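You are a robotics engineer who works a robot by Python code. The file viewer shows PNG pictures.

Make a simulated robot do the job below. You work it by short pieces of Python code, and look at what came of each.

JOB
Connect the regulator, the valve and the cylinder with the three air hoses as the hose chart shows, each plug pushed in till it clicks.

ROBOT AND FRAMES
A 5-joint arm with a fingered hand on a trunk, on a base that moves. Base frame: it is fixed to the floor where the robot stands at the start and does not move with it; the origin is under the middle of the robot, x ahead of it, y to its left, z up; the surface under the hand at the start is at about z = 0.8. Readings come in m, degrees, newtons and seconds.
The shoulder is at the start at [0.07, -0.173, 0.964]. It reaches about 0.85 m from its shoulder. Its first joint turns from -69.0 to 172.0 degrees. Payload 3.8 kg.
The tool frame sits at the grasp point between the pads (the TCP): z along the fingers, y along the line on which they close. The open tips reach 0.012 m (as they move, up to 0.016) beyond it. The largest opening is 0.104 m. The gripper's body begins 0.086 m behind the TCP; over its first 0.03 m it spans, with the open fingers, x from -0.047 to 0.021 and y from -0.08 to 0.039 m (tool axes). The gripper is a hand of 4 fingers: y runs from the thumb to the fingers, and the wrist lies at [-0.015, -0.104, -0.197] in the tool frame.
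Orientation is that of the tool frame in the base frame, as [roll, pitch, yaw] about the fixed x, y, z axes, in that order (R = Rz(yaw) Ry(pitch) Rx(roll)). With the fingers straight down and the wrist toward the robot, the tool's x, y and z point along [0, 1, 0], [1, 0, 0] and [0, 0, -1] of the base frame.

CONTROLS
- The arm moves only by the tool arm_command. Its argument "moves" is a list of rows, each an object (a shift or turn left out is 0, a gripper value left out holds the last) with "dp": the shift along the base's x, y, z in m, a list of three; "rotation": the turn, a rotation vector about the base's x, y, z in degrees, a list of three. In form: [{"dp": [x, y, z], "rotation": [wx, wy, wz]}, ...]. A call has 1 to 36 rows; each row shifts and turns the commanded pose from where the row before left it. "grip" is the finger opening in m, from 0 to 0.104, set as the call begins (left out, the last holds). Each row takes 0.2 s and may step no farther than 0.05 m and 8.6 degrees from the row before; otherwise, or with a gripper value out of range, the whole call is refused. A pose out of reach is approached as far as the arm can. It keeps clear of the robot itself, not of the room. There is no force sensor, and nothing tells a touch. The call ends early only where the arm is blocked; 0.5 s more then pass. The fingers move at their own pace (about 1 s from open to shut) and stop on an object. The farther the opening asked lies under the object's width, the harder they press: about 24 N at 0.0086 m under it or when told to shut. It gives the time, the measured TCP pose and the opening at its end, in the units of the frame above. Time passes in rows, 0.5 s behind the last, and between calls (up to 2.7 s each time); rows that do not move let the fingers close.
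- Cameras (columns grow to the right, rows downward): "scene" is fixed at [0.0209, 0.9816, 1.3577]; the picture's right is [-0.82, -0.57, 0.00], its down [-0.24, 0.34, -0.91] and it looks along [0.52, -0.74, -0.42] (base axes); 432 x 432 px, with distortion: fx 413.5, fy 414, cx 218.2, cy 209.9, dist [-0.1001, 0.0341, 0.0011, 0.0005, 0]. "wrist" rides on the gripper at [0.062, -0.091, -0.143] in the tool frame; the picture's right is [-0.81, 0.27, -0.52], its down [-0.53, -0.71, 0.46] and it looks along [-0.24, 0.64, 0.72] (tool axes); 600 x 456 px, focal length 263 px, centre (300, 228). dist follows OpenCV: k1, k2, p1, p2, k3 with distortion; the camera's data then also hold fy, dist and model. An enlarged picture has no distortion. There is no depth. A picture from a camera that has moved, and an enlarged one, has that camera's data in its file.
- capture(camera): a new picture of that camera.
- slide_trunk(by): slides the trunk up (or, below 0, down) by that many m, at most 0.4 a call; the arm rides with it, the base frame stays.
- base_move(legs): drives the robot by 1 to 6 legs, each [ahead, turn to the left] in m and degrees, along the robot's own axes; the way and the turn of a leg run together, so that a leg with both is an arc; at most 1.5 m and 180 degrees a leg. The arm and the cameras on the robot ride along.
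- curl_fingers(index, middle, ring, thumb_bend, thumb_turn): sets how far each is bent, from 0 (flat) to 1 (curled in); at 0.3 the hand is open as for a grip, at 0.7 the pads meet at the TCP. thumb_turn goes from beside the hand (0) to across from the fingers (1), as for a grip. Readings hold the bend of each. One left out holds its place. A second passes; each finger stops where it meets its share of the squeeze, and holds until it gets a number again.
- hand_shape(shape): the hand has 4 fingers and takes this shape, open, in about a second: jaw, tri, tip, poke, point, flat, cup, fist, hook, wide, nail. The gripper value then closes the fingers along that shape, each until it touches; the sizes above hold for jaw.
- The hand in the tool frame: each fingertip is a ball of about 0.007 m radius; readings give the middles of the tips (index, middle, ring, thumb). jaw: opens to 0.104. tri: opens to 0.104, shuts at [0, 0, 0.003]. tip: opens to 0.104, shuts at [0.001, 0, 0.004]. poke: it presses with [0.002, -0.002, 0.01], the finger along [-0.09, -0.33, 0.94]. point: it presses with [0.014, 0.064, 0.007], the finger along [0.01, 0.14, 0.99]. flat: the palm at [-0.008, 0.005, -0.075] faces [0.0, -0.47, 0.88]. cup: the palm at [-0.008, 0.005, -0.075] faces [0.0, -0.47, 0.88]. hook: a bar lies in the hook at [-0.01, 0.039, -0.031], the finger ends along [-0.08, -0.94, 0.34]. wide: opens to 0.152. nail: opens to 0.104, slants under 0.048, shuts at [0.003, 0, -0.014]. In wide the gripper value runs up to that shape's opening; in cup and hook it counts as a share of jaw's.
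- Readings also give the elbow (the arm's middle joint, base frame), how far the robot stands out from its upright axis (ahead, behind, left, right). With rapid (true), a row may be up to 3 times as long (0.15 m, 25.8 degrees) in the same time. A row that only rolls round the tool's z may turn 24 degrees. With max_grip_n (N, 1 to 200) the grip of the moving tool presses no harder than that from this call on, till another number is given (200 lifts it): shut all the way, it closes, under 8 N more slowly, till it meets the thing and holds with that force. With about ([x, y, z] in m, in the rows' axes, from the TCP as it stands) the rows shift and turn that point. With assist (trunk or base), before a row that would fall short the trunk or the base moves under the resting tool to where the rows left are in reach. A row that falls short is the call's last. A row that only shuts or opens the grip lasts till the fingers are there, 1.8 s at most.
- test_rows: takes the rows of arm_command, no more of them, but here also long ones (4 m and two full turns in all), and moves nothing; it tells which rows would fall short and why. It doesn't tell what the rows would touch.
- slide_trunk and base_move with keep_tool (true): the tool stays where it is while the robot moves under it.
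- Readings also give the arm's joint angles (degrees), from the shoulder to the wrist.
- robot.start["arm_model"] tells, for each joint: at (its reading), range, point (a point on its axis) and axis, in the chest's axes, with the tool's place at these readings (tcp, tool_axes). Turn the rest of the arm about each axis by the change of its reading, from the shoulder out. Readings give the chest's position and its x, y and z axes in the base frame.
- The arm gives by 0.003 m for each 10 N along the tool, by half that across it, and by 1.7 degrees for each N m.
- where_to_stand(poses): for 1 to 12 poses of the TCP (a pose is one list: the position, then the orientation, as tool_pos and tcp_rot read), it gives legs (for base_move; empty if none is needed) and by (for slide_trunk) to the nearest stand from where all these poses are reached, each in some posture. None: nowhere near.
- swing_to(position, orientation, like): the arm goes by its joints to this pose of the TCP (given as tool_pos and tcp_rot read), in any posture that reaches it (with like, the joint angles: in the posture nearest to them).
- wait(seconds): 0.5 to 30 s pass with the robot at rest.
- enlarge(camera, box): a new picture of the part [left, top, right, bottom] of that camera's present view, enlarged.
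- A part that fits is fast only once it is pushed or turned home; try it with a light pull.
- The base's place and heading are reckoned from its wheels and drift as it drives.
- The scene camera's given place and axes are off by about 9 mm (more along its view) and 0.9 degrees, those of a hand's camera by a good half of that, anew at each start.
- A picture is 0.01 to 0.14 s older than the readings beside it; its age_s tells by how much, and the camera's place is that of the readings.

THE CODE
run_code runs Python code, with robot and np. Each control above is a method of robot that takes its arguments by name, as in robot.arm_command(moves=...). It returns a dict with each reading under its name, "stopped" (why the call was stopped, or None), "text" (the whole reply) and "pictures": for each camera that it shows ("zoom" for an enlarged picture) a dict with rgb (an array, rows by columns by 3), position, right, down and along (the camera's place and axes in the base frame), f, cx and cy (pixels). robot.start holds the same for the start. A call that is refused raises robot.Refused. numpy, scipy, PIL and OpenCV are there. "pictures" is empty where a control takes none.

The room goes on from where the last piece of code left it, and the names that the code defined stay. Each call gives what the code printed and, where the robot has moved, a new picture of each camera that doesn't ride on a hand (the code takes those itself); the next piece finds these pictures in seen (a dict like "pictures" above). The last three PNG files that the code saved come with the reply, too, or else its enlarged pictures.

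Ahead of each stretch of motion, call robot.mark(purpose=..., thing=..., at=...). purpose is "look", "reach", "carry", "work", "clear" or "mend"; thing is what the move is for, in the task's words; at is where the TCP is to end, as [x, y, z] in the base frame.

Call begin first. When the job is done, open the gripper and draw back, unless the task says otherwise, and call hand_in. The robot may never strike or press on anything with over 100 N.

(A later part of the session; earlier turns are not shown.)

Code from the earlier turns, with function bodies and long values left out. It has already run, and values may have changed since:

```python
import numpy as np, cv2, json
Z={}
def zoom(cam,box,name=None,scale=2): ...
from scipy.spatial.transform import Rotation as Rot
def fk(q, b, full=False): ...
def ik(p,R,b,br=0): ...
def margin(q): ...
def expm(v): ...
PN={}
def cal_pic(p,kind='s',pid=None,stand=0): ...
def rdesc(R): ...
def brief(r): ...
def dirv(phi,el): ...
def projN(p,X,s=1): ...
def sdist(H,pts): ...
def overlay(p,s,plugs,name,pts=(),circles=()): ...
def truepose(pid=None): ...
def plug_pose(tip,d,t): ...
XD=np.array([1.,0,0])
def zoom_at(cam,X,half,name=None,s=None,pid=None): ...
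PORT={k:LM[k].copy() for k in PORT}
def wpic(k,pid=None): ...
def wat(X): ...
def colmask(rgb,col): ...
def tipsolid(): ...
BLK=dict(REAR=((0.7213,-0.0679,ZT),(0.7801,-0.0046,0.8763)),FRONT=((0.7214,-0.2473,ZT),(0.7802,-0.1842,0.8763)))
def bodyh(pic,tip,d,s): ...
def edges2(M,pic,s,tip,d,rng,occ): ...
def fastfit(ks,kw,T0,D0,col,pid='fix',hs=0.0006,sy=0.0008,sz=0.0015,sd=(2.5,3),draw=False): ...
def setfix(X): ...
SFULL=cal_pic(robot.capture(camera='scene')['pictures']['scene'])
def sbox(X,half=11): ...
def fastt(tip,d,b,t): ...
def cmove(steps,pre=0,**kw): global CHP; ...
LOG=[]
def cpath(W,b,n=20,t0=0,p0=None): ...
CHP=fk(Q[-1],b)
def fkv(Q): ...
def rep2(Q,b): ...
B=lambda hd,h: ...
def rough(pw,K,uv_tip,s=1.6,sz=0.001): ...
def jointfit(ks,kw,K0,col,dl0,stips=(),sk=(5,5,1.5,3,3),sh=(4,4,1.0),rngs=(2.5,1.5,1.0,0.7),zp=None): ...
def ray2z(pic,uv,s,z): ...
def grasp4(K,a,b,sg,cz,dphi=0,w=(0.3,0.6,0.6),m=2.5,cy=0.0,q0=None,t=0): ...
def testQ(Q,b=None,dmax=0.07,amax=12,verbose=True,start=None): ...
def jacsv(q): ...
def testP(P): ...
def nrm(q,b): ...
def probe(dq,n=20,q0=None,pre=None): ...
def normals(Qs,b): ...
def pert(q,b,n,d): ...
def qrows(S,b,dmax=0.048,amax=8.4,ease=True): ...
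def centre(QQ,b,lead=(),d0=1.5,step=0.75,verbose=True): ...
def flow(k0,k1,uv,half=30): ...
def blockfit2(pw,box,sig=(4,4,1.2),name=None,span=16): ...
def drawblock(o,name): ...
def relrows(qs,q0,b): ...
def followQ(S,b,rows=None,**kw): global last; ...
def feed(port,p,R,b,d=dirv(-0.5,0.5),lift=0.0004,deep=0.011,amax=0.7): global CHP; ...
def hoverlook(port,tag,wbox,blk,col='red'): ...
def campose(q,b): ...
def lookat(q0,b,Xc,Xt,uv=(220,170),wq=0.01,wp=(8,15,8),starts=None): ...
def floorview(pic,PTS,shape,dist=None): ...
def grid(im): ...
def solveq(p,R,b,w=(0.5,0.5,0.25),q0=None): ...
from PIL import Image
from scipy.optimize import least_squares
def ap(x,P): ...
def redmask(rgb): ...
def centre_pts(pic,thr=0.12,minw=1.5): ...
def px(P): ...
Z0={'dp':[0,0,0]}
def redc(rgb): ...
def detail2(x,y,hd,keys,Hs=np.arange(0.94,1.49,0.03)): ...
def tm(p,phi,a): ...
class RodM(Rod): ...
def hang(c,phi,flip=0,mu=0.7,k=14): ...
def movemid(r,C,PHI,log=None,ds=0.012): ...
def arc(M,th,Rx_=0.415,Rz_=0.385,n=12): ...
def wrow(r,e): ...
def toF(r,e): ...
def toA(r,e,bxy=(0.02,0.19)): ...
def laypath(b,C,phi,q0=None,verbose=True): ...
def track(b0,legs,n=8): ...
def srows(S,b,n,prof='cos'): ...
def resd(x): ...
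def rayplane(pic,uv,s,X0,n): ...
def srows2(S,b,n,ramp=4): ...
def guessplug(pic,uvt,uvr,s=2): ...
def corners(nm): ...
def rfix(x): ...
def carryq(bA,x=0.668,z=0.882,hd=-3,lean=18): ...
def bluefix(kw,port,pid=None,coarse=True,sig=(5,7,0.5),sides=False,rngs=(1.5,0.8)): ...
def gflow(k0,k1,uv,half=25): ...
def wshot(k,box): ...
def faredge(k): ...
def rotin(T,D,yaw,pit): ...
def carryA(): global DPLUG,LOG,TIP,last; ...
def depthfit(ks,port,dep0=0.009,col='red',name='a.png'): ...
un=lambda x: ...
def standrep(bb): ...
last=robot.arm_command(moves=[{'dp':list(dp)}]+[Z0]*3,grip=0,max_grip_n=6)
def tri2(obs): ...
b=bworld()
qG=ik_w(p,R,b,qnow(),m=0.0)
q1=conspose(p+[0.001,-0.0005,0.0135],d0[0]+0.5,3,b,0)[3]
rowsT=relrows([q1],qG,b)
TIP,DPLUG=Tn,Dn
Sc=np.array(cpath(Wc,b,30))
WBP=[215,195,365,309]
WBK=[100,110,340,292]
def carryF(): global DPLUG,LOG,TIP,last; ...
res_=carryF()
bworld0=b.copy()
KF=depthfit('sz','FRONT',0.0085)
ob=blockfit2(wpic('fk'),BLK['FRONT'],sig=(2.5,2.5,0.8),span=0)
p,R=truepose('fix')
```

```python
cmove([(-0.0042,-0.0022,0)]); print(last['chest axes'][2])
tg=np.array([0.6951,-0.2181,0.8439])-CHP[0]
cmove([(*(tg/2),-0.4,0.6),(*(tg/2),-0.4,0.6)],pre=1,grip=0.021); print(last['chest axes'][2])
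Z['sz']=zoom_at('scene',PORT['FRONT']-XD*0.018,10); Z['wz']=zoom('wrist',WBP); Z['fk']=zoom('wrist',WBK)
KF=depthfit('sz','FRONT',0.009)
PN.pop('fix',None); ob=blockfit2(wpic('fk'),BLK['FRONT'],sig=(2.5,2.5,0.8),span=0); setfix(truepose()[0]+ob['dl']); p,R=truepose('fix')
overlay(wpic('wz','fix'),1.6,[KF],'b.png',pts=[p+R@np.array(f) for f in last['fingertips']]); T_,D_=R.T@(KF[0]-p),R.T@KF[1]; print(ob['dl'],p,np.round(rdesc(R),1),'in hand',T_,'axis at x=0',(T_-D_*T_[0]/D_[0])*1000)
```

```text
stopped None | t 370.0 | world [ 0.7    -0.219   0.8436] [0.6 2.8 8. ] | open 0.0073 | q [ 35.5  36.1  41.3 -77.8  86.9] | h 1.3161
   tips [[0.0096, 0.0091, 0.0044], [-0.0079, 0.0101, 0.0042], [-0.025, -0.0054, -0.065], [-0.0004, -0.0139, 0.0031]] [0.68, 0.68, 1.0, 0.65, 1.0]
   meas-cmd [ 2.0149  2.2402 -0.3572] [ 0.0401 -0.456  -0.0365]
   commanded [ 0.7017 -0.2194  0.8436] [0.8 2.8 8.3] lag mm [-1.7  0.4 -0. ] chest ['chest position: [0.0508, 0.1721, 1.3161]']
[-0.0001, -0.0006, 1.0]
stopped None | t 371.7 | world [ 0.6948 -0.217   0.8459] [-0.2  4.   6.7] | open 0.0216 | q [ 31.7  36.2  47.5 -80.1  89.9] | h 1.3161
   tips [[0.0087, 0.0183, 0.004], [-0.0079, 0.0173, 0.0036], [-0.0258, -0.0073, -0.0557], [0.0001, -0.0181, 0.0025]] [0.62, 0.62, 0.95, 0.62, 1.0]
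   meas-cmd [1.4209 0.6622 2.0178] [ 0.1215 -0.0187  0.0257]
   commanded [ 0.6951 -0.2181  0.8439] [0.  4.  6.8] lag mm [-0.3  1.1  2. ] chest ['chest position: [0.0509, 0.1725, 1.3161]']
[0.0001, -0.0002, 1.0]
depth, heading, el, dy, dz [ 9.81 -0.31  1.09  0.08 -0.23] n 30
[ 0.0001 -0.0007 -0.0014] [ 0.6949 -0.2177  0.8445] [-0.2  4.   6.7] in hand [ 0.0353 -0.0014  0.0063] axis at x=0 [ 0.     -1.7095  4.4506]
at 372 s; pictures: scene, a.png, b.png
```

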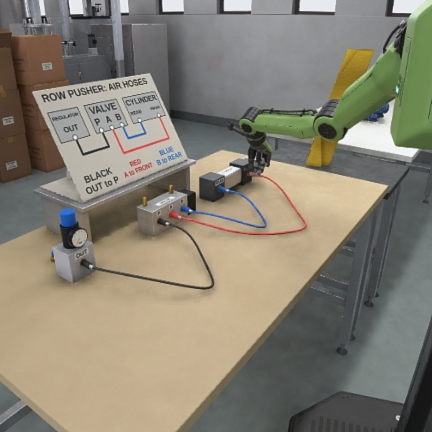

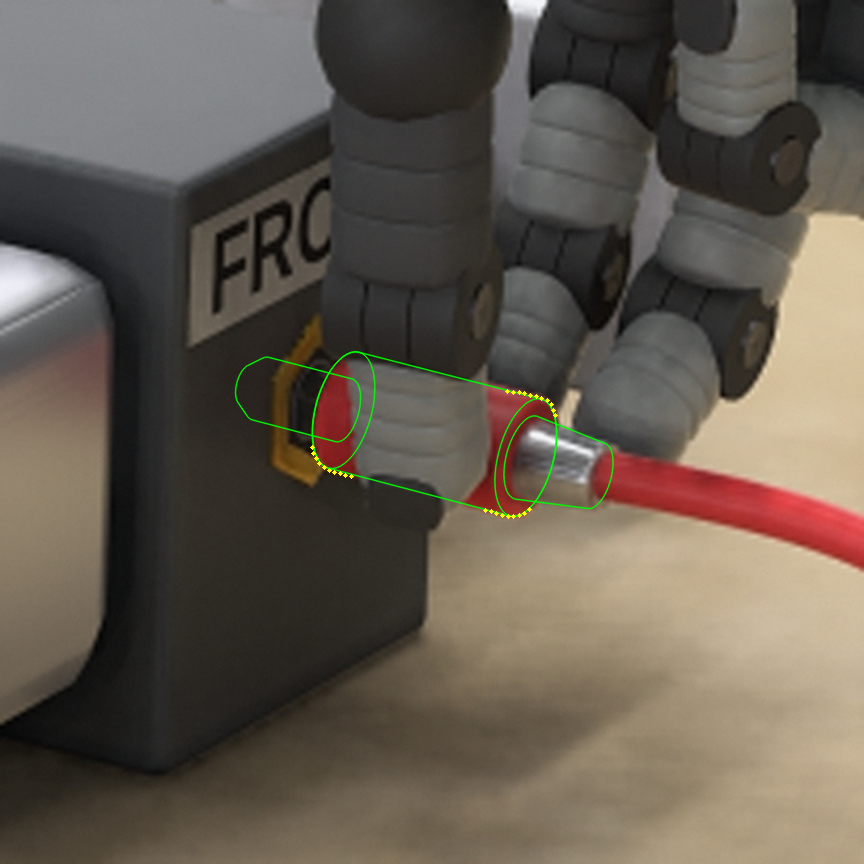

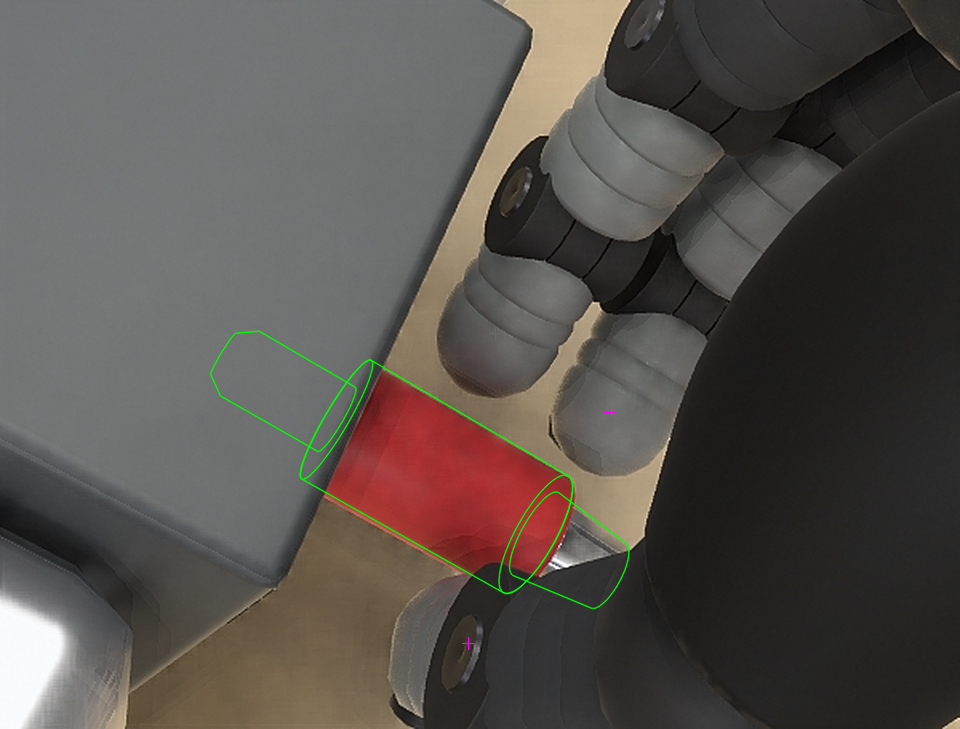

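```python
Z['szF1']=Z['sz']
cmove([(0,0,-0.001),(0,0,0),(0.004,0.0010,0),(0.004,0.0014,0),(0.004,0.0012,0)],grip=0.0,max_grip_n=20); print(last['chest axes'][2])
Z['sz']=zoom_at('scene',PORT['FRONT']-XD*0.018,10); Z['wz']=zoom('wrist',WBP,'b.png',1.6)
overlay(cal_pic(Z['sz']),2,[(PORT['FRONT']+XD*0.0138,XD)],'a.png')
```

```text
stopped None | t 373.2 | world [ 0.7002 -0.2164  0.8433] [-0.3  3.2  8.6] | open 0.0072 | q [ 35.9  35.7  40.5 -77.6  87.7] | h 1.3165
   tips [[0.007, 0.0112, 0.0033], [-0.011, 0.0091, 0.0039], [-0.025, -0.007, -0.061], [-0.0019, -0.0119, 0.0018]] [0.67, 0.68, 0.99, 0.66, 1.0]
   meas-cmd [-6.6779 -2.9126 -1.5874] [-0.1473  0.7999 -0.1571]
   commanded [ 0.7071 -0.2145  0.8429] [0.  4.  8.8] lag mm [-6.9 -1.9  0.4] chest ['chest position: [0.0485, 0.1733, 1.3165]']
[-0.0023, -0.0004, 1.0]
at 373 s; pictures: scene, b.png, a.png
```

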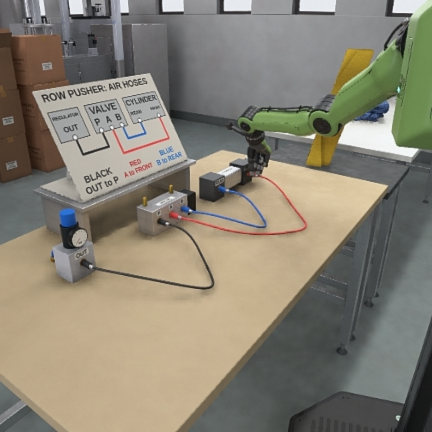

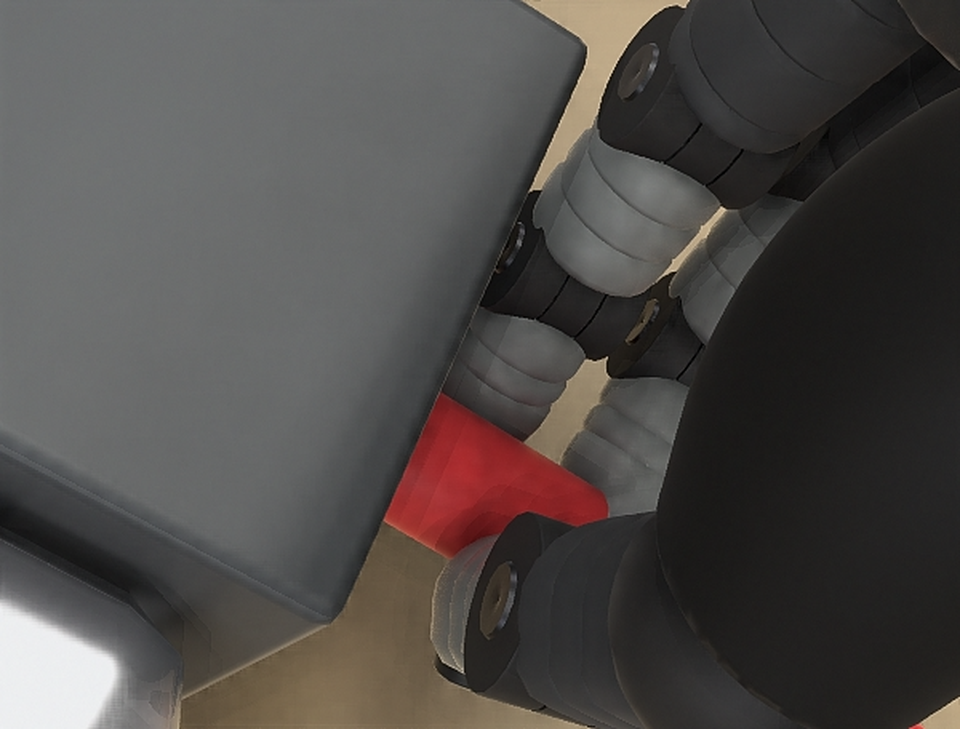

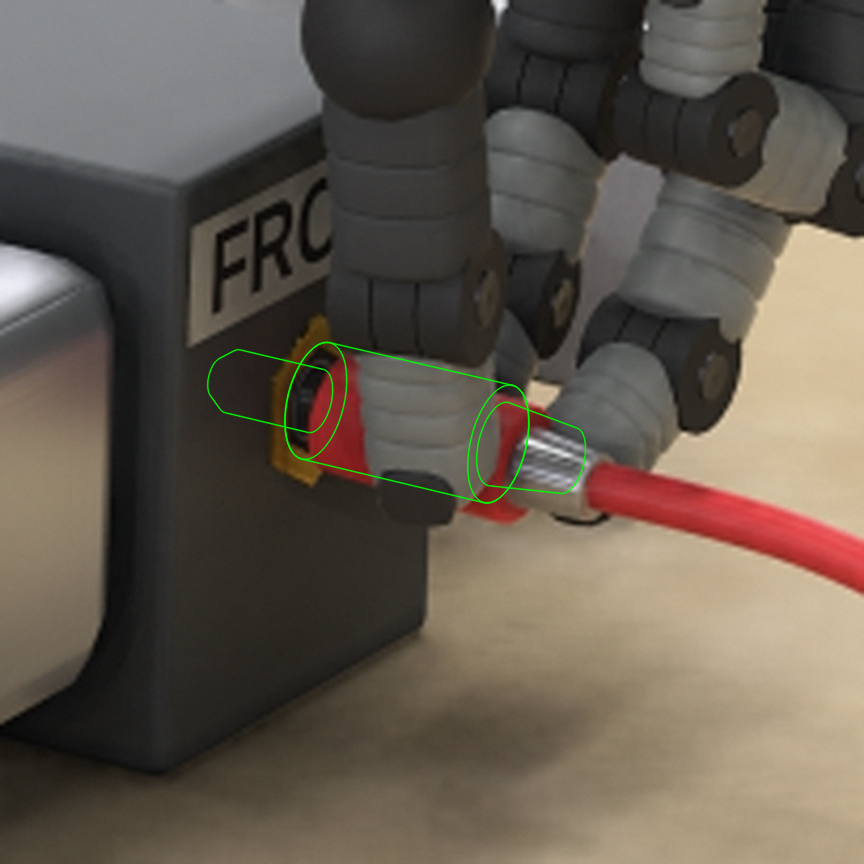

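```python
Z['szF2']=Z['sz']; Z['fk']=zoom('wrist',WBK)
def portfit(ks,kw,port,dep0,pid='fix'):
    V=[(cal_pic(Z[ks]),2,0.6),(wpic(kw,pid),1.6,0.8)]; Ms=[cv2.GaussianBlur(colmask(v[0]['rgb'],'red').astype(np.float32),(0,0),0.8) for v in V]; O=PORT[port]; occ=tipsolid()
    x=np.array([dep0*1000,0,0,0,0.,0,0]); un=lambda x:(O+np.array([0,x[3],x[4]])/1000+dirv(x[1],x[2])*x[0]/1000,dirv(x[1],x[2])); sh=lambda x,i:np.array([x[5],x[6],0])/1000*i
    def f(x):
        T,D=un(x); r=[[(x[0]-dep0*1000)/1.0,x[1]/4,x[2]/4,x[3]/0.4,x[4]/0.4,x[5]/0.6,x[6]/0.6]]
        for i,((pic,s,g_),e) in enumerate(zip(V,E)): mm=((O-pic['position'])@pic['along'])/pic['f']/s*1000; r.append((sdist(bodyh(pic,T-sh(x,i),D,s),e)*mm-0.05)/g_)
        return np.concatenate(r)
    for rng in (2.5,1.5,1.0,0.7):
        T,D=un(x); E=[edges2(M,v[0],v[1],T-sh(x,i),D,rng,occ) for i,(M,v) in enumerate(zip(Ms,V))]; x=least_squares(f,x,loss='soft_l1').x
    T,D=un(x); print('depth, heading, el, dy, dz, hand',x.round(2),[len(e) for e in E])
    for i,((pic,s,_),e,name) in enumerate(zip(V,E,('a.png','b.png'))):
        overlay(pic,s,[(T-sh(x,i),D)],name); im=np.array(Image.open(name))
        for w in e: cv2.circle(im,(int(w[0]),int(w[1])),2,(255,255,0),-1)
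        Image.fromarray(im).save(name)
    return T,D
PN.pop('fix',None); ob=blockfit2(wpic('fk'),BLK['FRONT'],sig=(2.5,2.5,0.8),span=0); setfix(truepose()[0]+ob['dl']); p,R=truepose('fix'); print(ob['dl'],ob['n'],ob['rms'],p)
KF=portfit('sz','wz','FRONT',0.0103); T_,D_=R.T@(KF[0]-p),R.T@KF[1]; print('in hand',T_,'axis at x=0',(T_-D_*T_[0]/D_[0])*1000)
```

```text
[-0.0008 -0.0015 -0.0008] 79 1.676446715445604 [ 0.6993 -0.218   0.8425]
depth, heading, el, dy, dz, hand [10.5  -0.97  2.51  0.1  -0.47 -0.    0.14] [33, 37]
in hand [ 0.0317 -0.0019  0.0036] axis at x=0 [ 0.     -2.262   3.2702]
at 373 s; pictures: a.png, b.png
```

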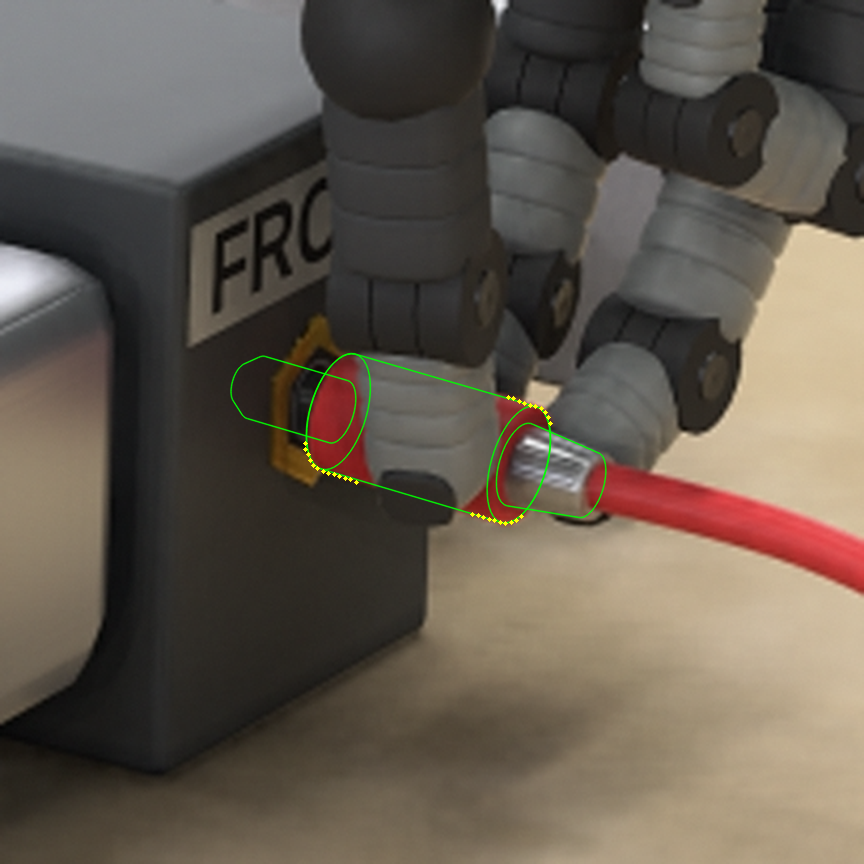

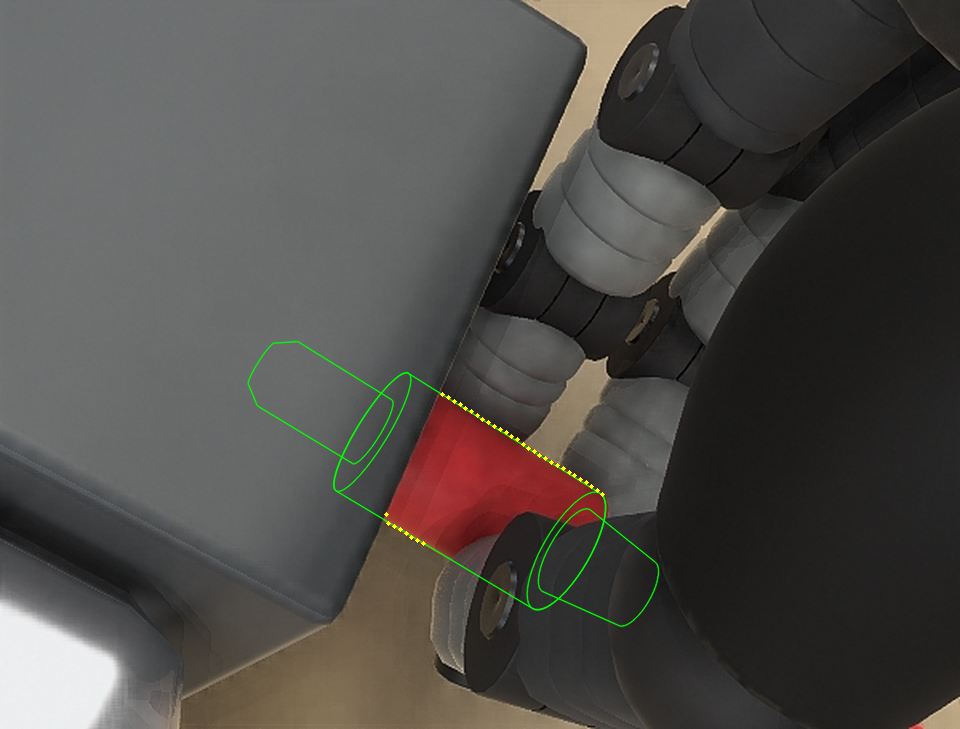

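```python
cmove([(0.0015,0.0,0.002)]); print(last['chest axes'][2])
Z['sz']=zoom_at('scene',PORT['FRONT']-XD*0.018,10); Z['wz']=zoom('wrist',WBP,'b.png',1.6); Z['fk']=zoom('wrist',WBK)
overlay(cal_pic(Z['sz']),2,[(PORT['FRONT']+XD*0.0138,XD)],'a.png')
```

```text
stopped None | t 373.9 | world [ 0.7035 -0.2167  0.8452] [-0.4  3.5  8.7] | open 0.007 | q [ 36.3  35.8  40.3 -77.5  87.8] | h 1.3173
   tips [[0.007, 0.0112, 0.0033], [-0.011, 0.0091, 0.0039], [-0.0238, -0.0052, -0.0647], [-0.0019, -0.0119, 0.0018]] [0.66, 0.68, 1.0, 0.66, 1.0]
   meas-cmd [ 1.8765 -0.2425 -0.0713] [-0.0172 -0.2221 -0.0673]
   commanded [ 0.7086 -0.2145  0.8449] [0.  4.  8.9] lag mm [-5.1 -2.2  0.3] chest ['chest position: [0.0485, 0.1712, 1.3173]']
[-0.0016, -0.0008, 1.0]
at 374 s; pictures: scene, b.png, a.png
```

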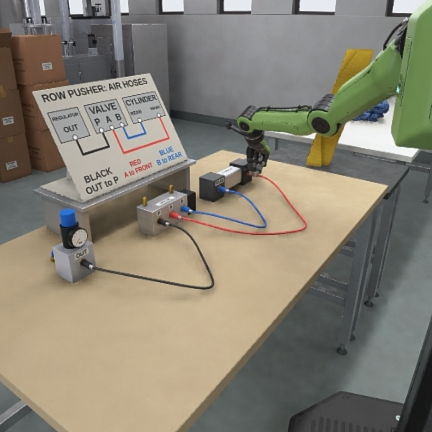

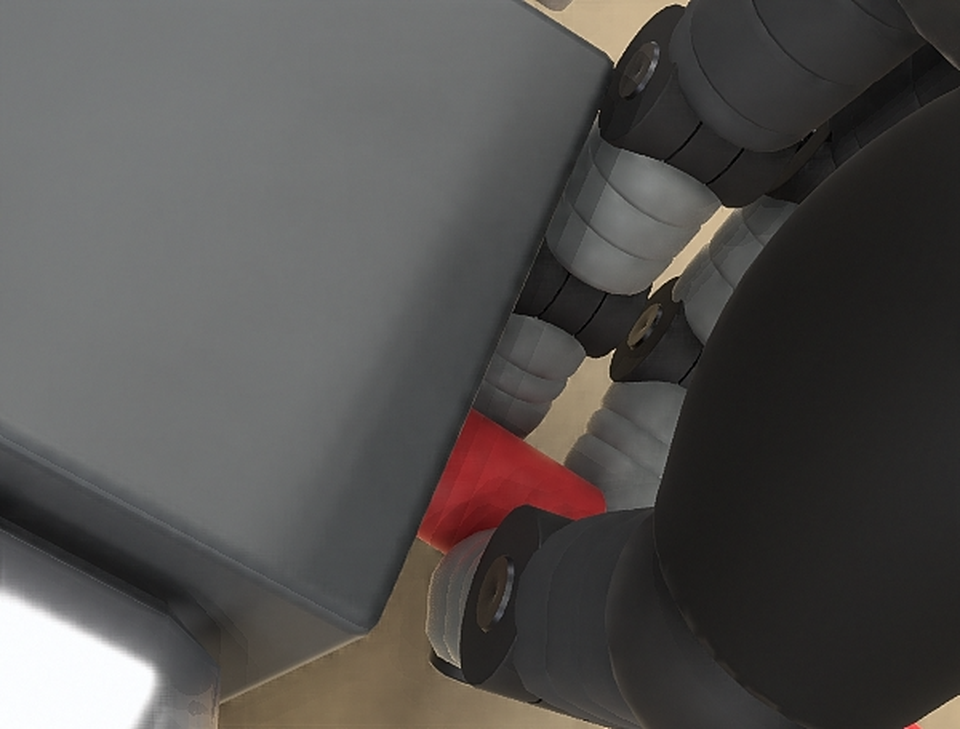

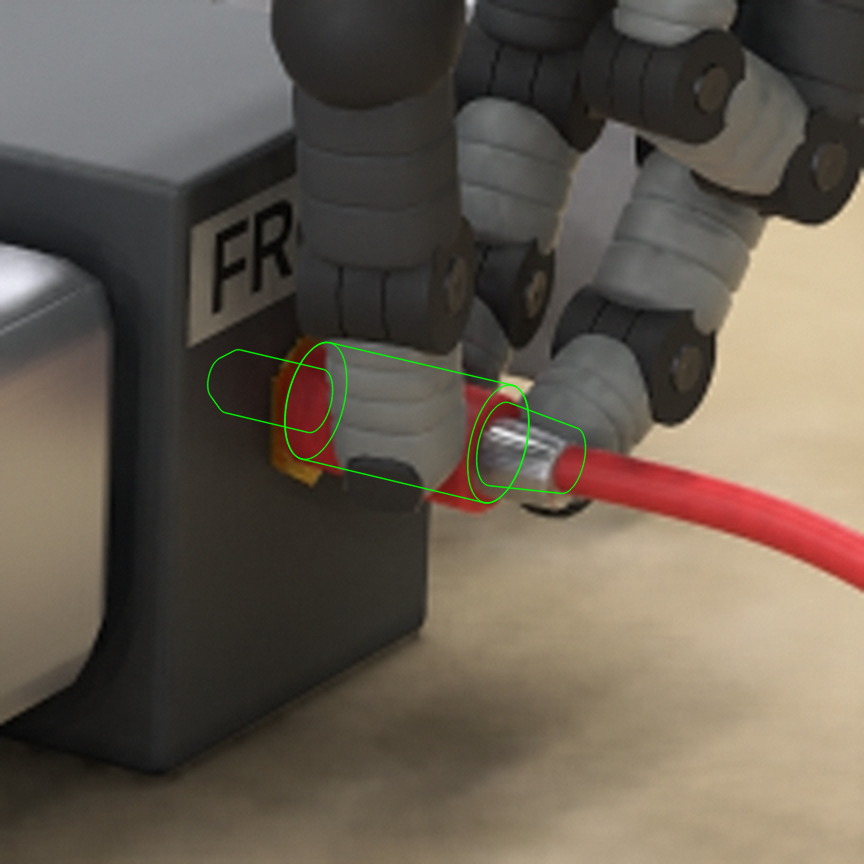

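```python
Z['szF3']=Z['sz']; PN.pop('fix',None); ob=blockfit2(wpic('fk'),BLK['FRONT'],sig=(2.5,2.5,0.8),span=0); setfix(truepose()[0]+ob['dl']); KF=portfit('sz','wz','FRONT',0.014)
cmove([(0.0018,0.0002,0.0007)]); print(last['chest axes'][2])
Z['sz']=zoom_at('scene',PORT['FRONT']-XD*0.018,10); Z['wz']=zoom('wrist',WBP); Z['fk']=zoom('wrist',WBK); Z['szF4']=Z['sz']
PN.pop('fix',None); ob=blockfit2(wpic('fk'),BLK['FRONT'],sig=(2.5,2.5,0.8),span=0); setfix(truepose()[0]+ob['dl']); KF=portfit('sz','wz','FRONT',0.014); print(truepose('fix')[0])
print('ferrule shift',gflow('szF3','szF4',(266,228),16),'px per mm',projN(cal_pic(Z['sz']),PORT['FRONT']+XD*0.001)-projN(cal_pic(Z['sz']),PORT['FRONT']))
```

```text
depth, heading, el, dy, dz, hand [14.57 -2.02  1.5   0.25 -0.44  0.01 -0.08] [30, 25]
stopped None | t 374.4 | world [ 0.7039 -0.2166  0.8453] [-0.3  3.1  9. ] | open 0.0067 | q [ 37.   35.8  39.2 -77.2  87.2] | h 1.3174
   tips [[0.007, 0.0112, 0.0033], [-0.011, 0.0091, 0.0039], [-0.0249, -0.0044, -0.0661], [-0.0019, -0.0119, 0.0018]] [0.66, 0.68, 1.0, 0.66, 1.0]
   meas-cmd [-1.4725 -0.1299 -0.6211] [0.0944 0.3083 0.1551]
   commanded [ 0.7104 -0.2143  0.8456] [0.  4.  9.2] lag mm [-6.5 -2.3 -0.3] chest ['chest position: [0.0482, 0.1714, 1.3174]']
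[-0.0018, -0.0007, 1.0]
depth, heading, el, dy, dz, hand [14.83 -1.01  1.08  0.13 -0.31  0.06  0.17] [31, 25]
[ 0.7027 -0.2176  0.844 ]
ferrule shift [-0.19 -2.36] px per mm [[-3.5443 -0.837 ]]
at 374 s; pictures: scene, a.png, b.png
```

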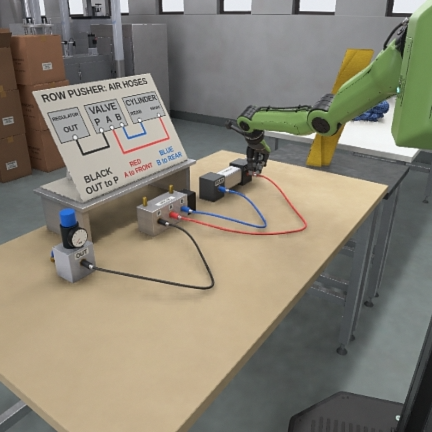

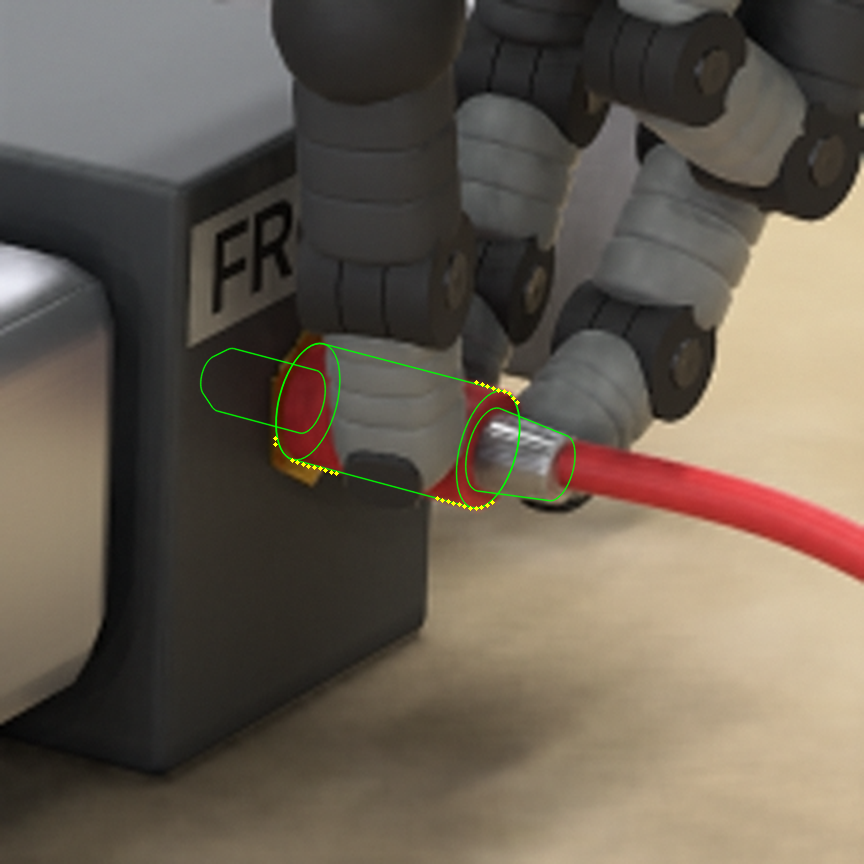

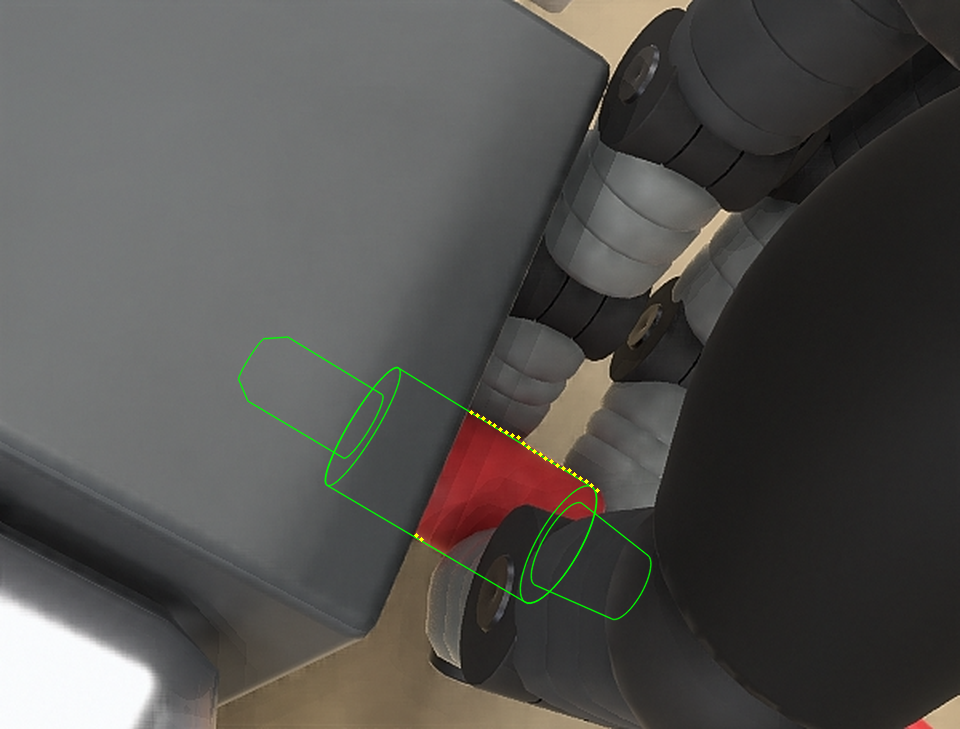

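```python
robot.mark(purpose='work',thing='red plug in cylinder port FRONT: light pull to check that it holds',at=wat([0.698,-0.218,0.845]))
cmove([(-0.0048,-0.0016,-0.0002),(-0.0046,-0.0016,-0.0002),(-0.0035,-0.0008,0)]); print(last['chest axes'][2])
Z['sz']=zoom_at('scene',PORT['FRONT']-XD*0.018,10); Z['wz']=zoom('wrist',WBP); Z['fk']=zoom('wrist',WBK); Z['szF5']=Z['sz']
PN.pop('fix',None); ob=blockfit2(wpic('fk'),BLK['FRONT'],sig=(2.5,2.5,0.8),span=0); setfix(truepose()[0]+ob['dl']); KF=portfit('sz','wz','FRONT',0.014); print(truepose('fix')[0])
print('ferrule shift',gflow('szF4','szF5',(266,226),16))
```

```text
stopped None | t 375.4 | world [ 0.7009 -0.2164  0.8458] [0.3 4.3 6.9] | open 0.0064 | q [ 32.3  36.2  46.8 -79.5  89.4] | h 1.3163
   tips [[0.0079, 0.0113, 0.0044], [-0.011, 0.008, 0.0034], [-0.0249, -0.0044, -0.0661], [0.0013, -0.0127, 0.0033]] [0.66, 0.69, 1.0, 0.66, 1.0]
   meas-cmd [9.9945 3.9737 0.9145] [ 0.0491 -1.1334  0.5871]
   commanded [ 0.6975 -0.2183  0.8452] [0. 4. 7.] lag mm [3.4 1.9 0.6] chest ['chest position: [0.0525, 0.1727, 1.3163]']
[0.0016, -0.0004, 1.0]
depth, heading, el, dy, dz, hand [14.58 -2.56 -1.33  0.19 -0.06 -0.01 -0.32] [28, 27]
[ 0.7007 -0.2168  0.8451]
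ferrule shift [-0.08 -3.94]
at 375 s; pictures: scene, a.png, b.png
```

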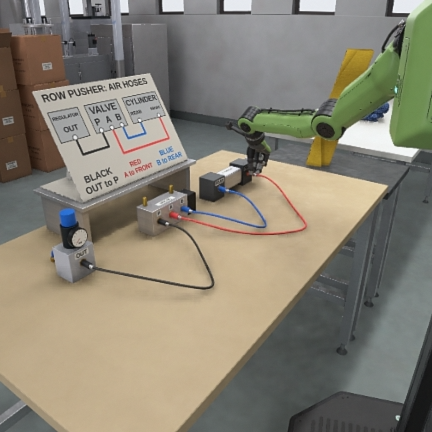

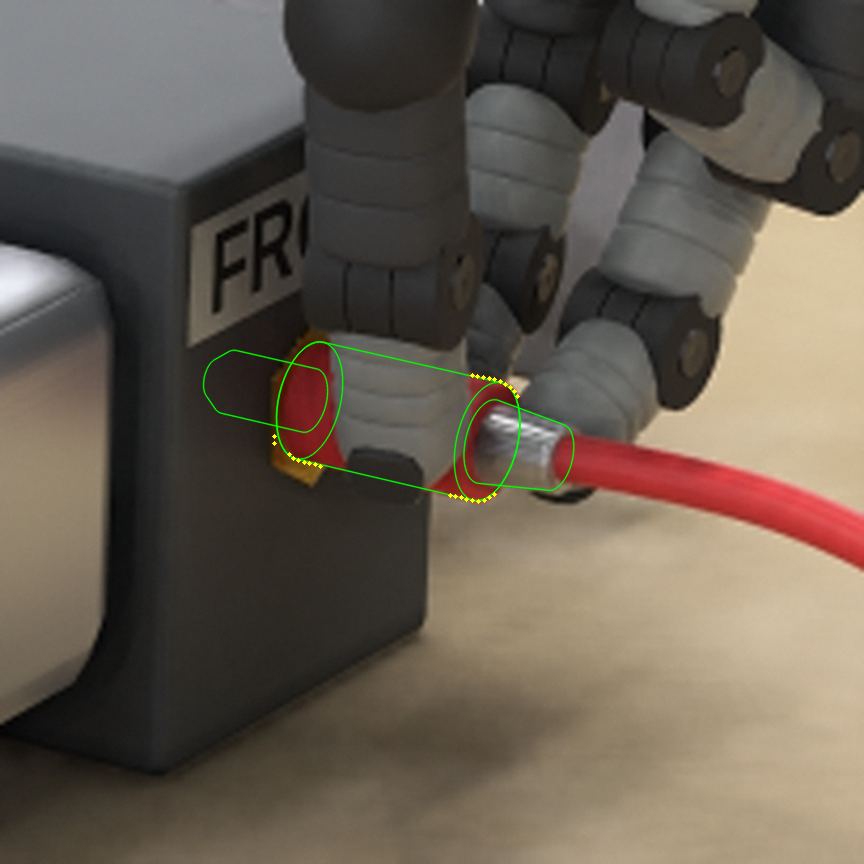

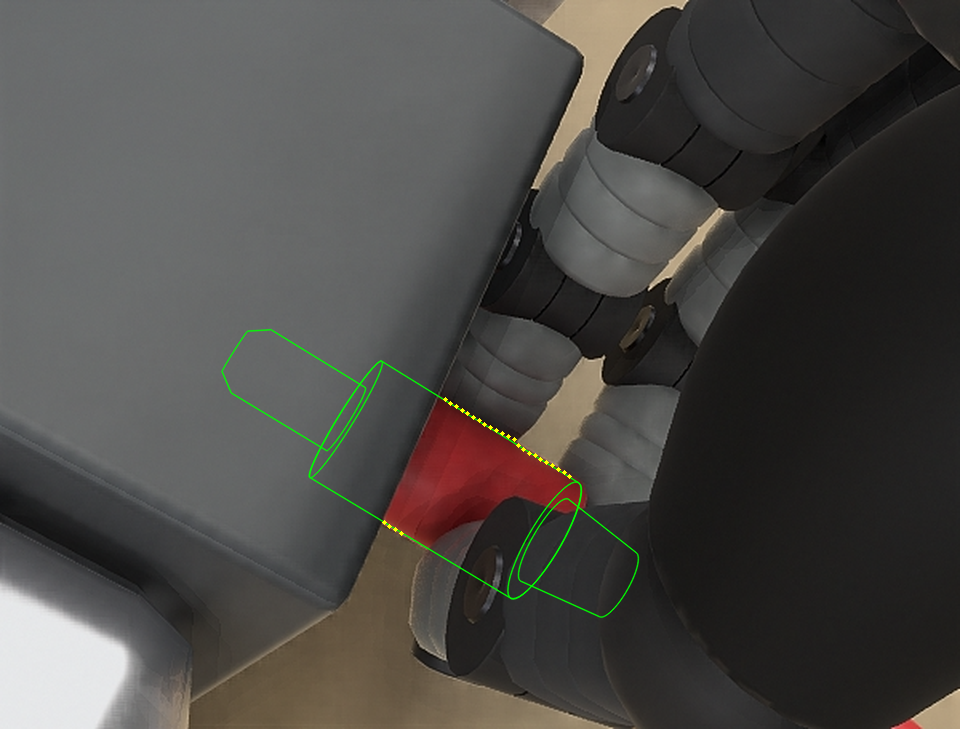

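```python
b=bworld0; qS=ik(*CHP,b)[0]; pS=CHP[0]
Wr=[[*pS,0,4],[pS[0]-0.005,-0.218,0.857,0,7],[0.677,-0.217,0.88,-2,10],[0.66,-0.216,0.90,-4,12]]
Sr=np.array(cpath(Wr,b,20,t0=7)); Sr[0]=qS; Qr=qrows(Sr,b,dmax=0.024); rep2(Qr,b)
rows=[Z0,Z0]+relrows(Qr,qS,b); t_=robot.test_rows(moves=rows)['text']; print(t_[:50])
if t_.startswith('every'):
    robot.mark(purpose='clear',thing='red plug, home in cylinder port FRONT',at=wat(Wr[-1][:3]))
    followQ(Sr,b,rows,grip=0.022); brief(last)
    PN.pop('fix',None); Z['wF6']=zoom_at('wrist',PORT['FRONT']-XD*0.012,32,'b.png',1.8); Z['sF6']=zoom('scene',[130,140,330,290],'a.png')
```

```text
[ 28.  37.  54. -82.  93.] [ 0.694 -0.218  0.855] [-1.  7.  5.] elbow [ 0.37 -0.1   1.09] clear 0.009
[ 22.  39.  65. -87.  98.] [ 0.682 -0.217  0.874] [-2.  9.  2.] elbow [ 0.35 -0.12  1.08] clear 0.028
[ 18.  40.  74. -92. 102.] [ 0.668 -0.217  0.892] [-3. 11.  0.] elbow [ 0.34 -0.13  1.08] clear 0.042
[ 16.  41.  77. -94. 104.] [ 0.66  -0.216  0.9  ] [-4. 12. -1.] elbow [ 0.33 -0.14  1.08] clear 0.051
every row is in reach
fingertips at the last pose,
stopped None | t 377.7 | world [ 0.6594 -0.2155  0.9023] [-4.2 11.9 -0.5] | open 0.023 | q [ 16.3  40.9  77.8 -95.1 104.3] | h 1.3175
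   tips [[0.0086, 0.0174, 0.0038], [-0.0082, 0.0202, 0.0043], [-0.0258, -0.0072, -0.0553], [0.0009, -0.0189, 0.0033]] [0.62, 0.61, 0.95, 0.61, 1.0]
at 378 s; pictures: scene, b.png, a.png
```

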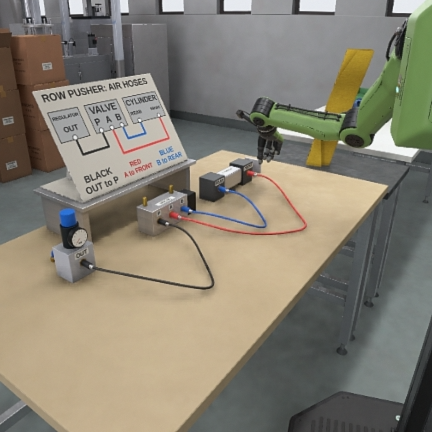

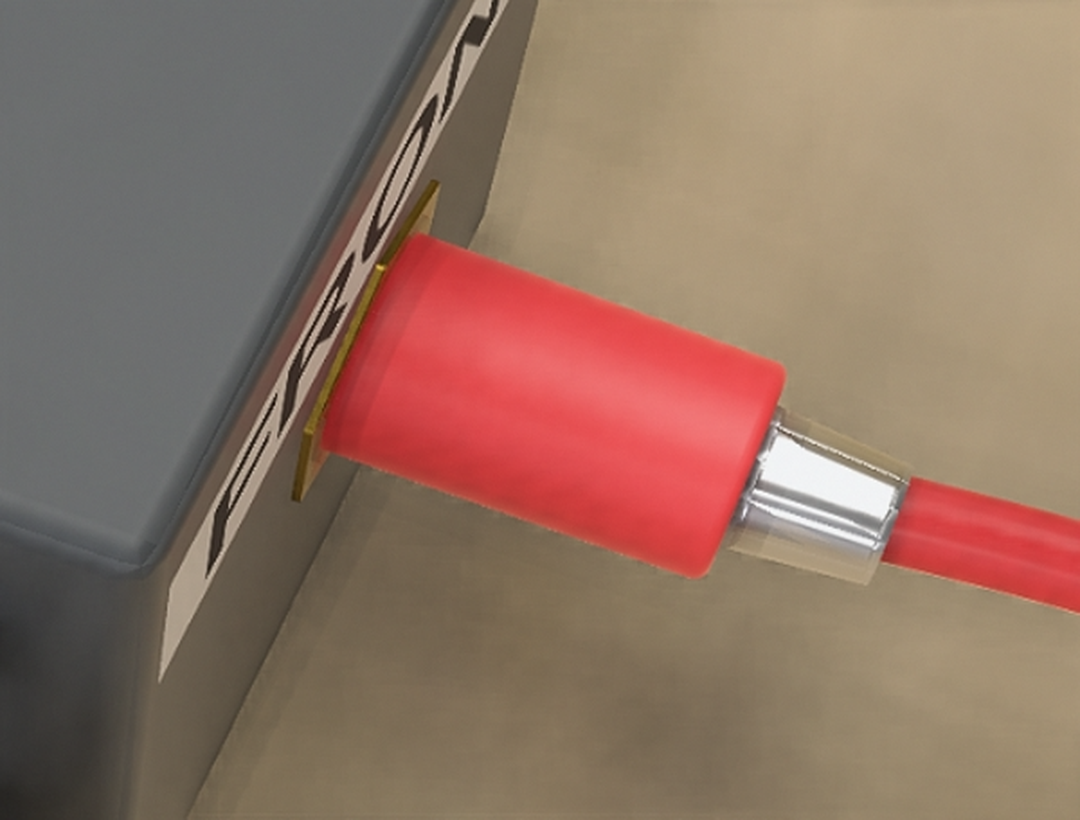

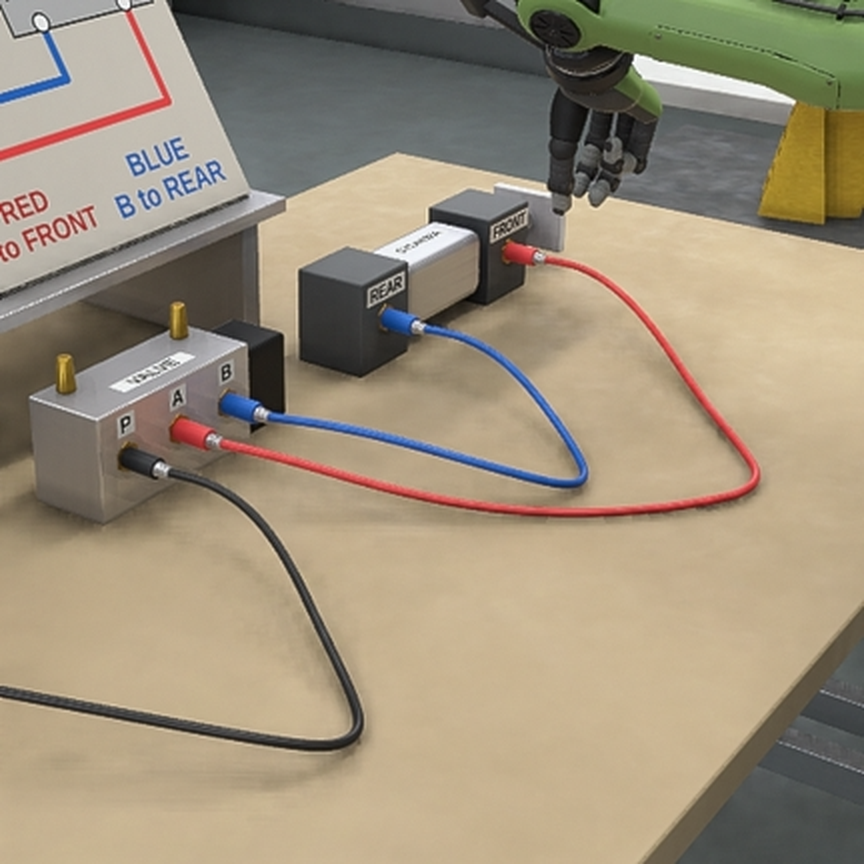

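```python
ims=[]
for nm in ['OUT','P','A','B','REAR','FRONT']:
    O_=PORT[nm]; dist=np.linalg.norm(O_-SFULL['position']); Z['fin'+nm]=zoom_at('scene',O_-XD*0.016,int(round(13/dist)))
    overlay(cal_pic(Z['fin'+nm]),1.4,[],'t1.png'); ims.append(np.array(Image.open('t1.png')))
Image.fromarray(np.vstack([np.hstack(ims[:3]),np.hstack(ims[3:])])).save('a.png')
tipsolid_=tipsolid
for nm,col in [('A','red'),('B','blue'),('REAR','blue'),('FRONT','red')]:
    print(nm,end=' '); depthfit('fin'+nm,nm,0.0138,col,'t1.png')
Image.open('a.png').save('b.png')
```

```text
A depth, heading, el, dy, dz [15.02  2.23  2.68  0.05 -0.04] n 81
B depth, heading, el, dy, dz [13.25 -0.82  0.07  0.04 -0.08] n 82
REAR depth, heading, el, dy, dz [13.44 -2.14  0.54  0.06 -0.11] n 83
FRONT depth, heading, el, dy, dz [15.24  0.86  0.71 -0.03  0.08] n 83
at 378 s; pictures: a.png, t1.png, b.png
```

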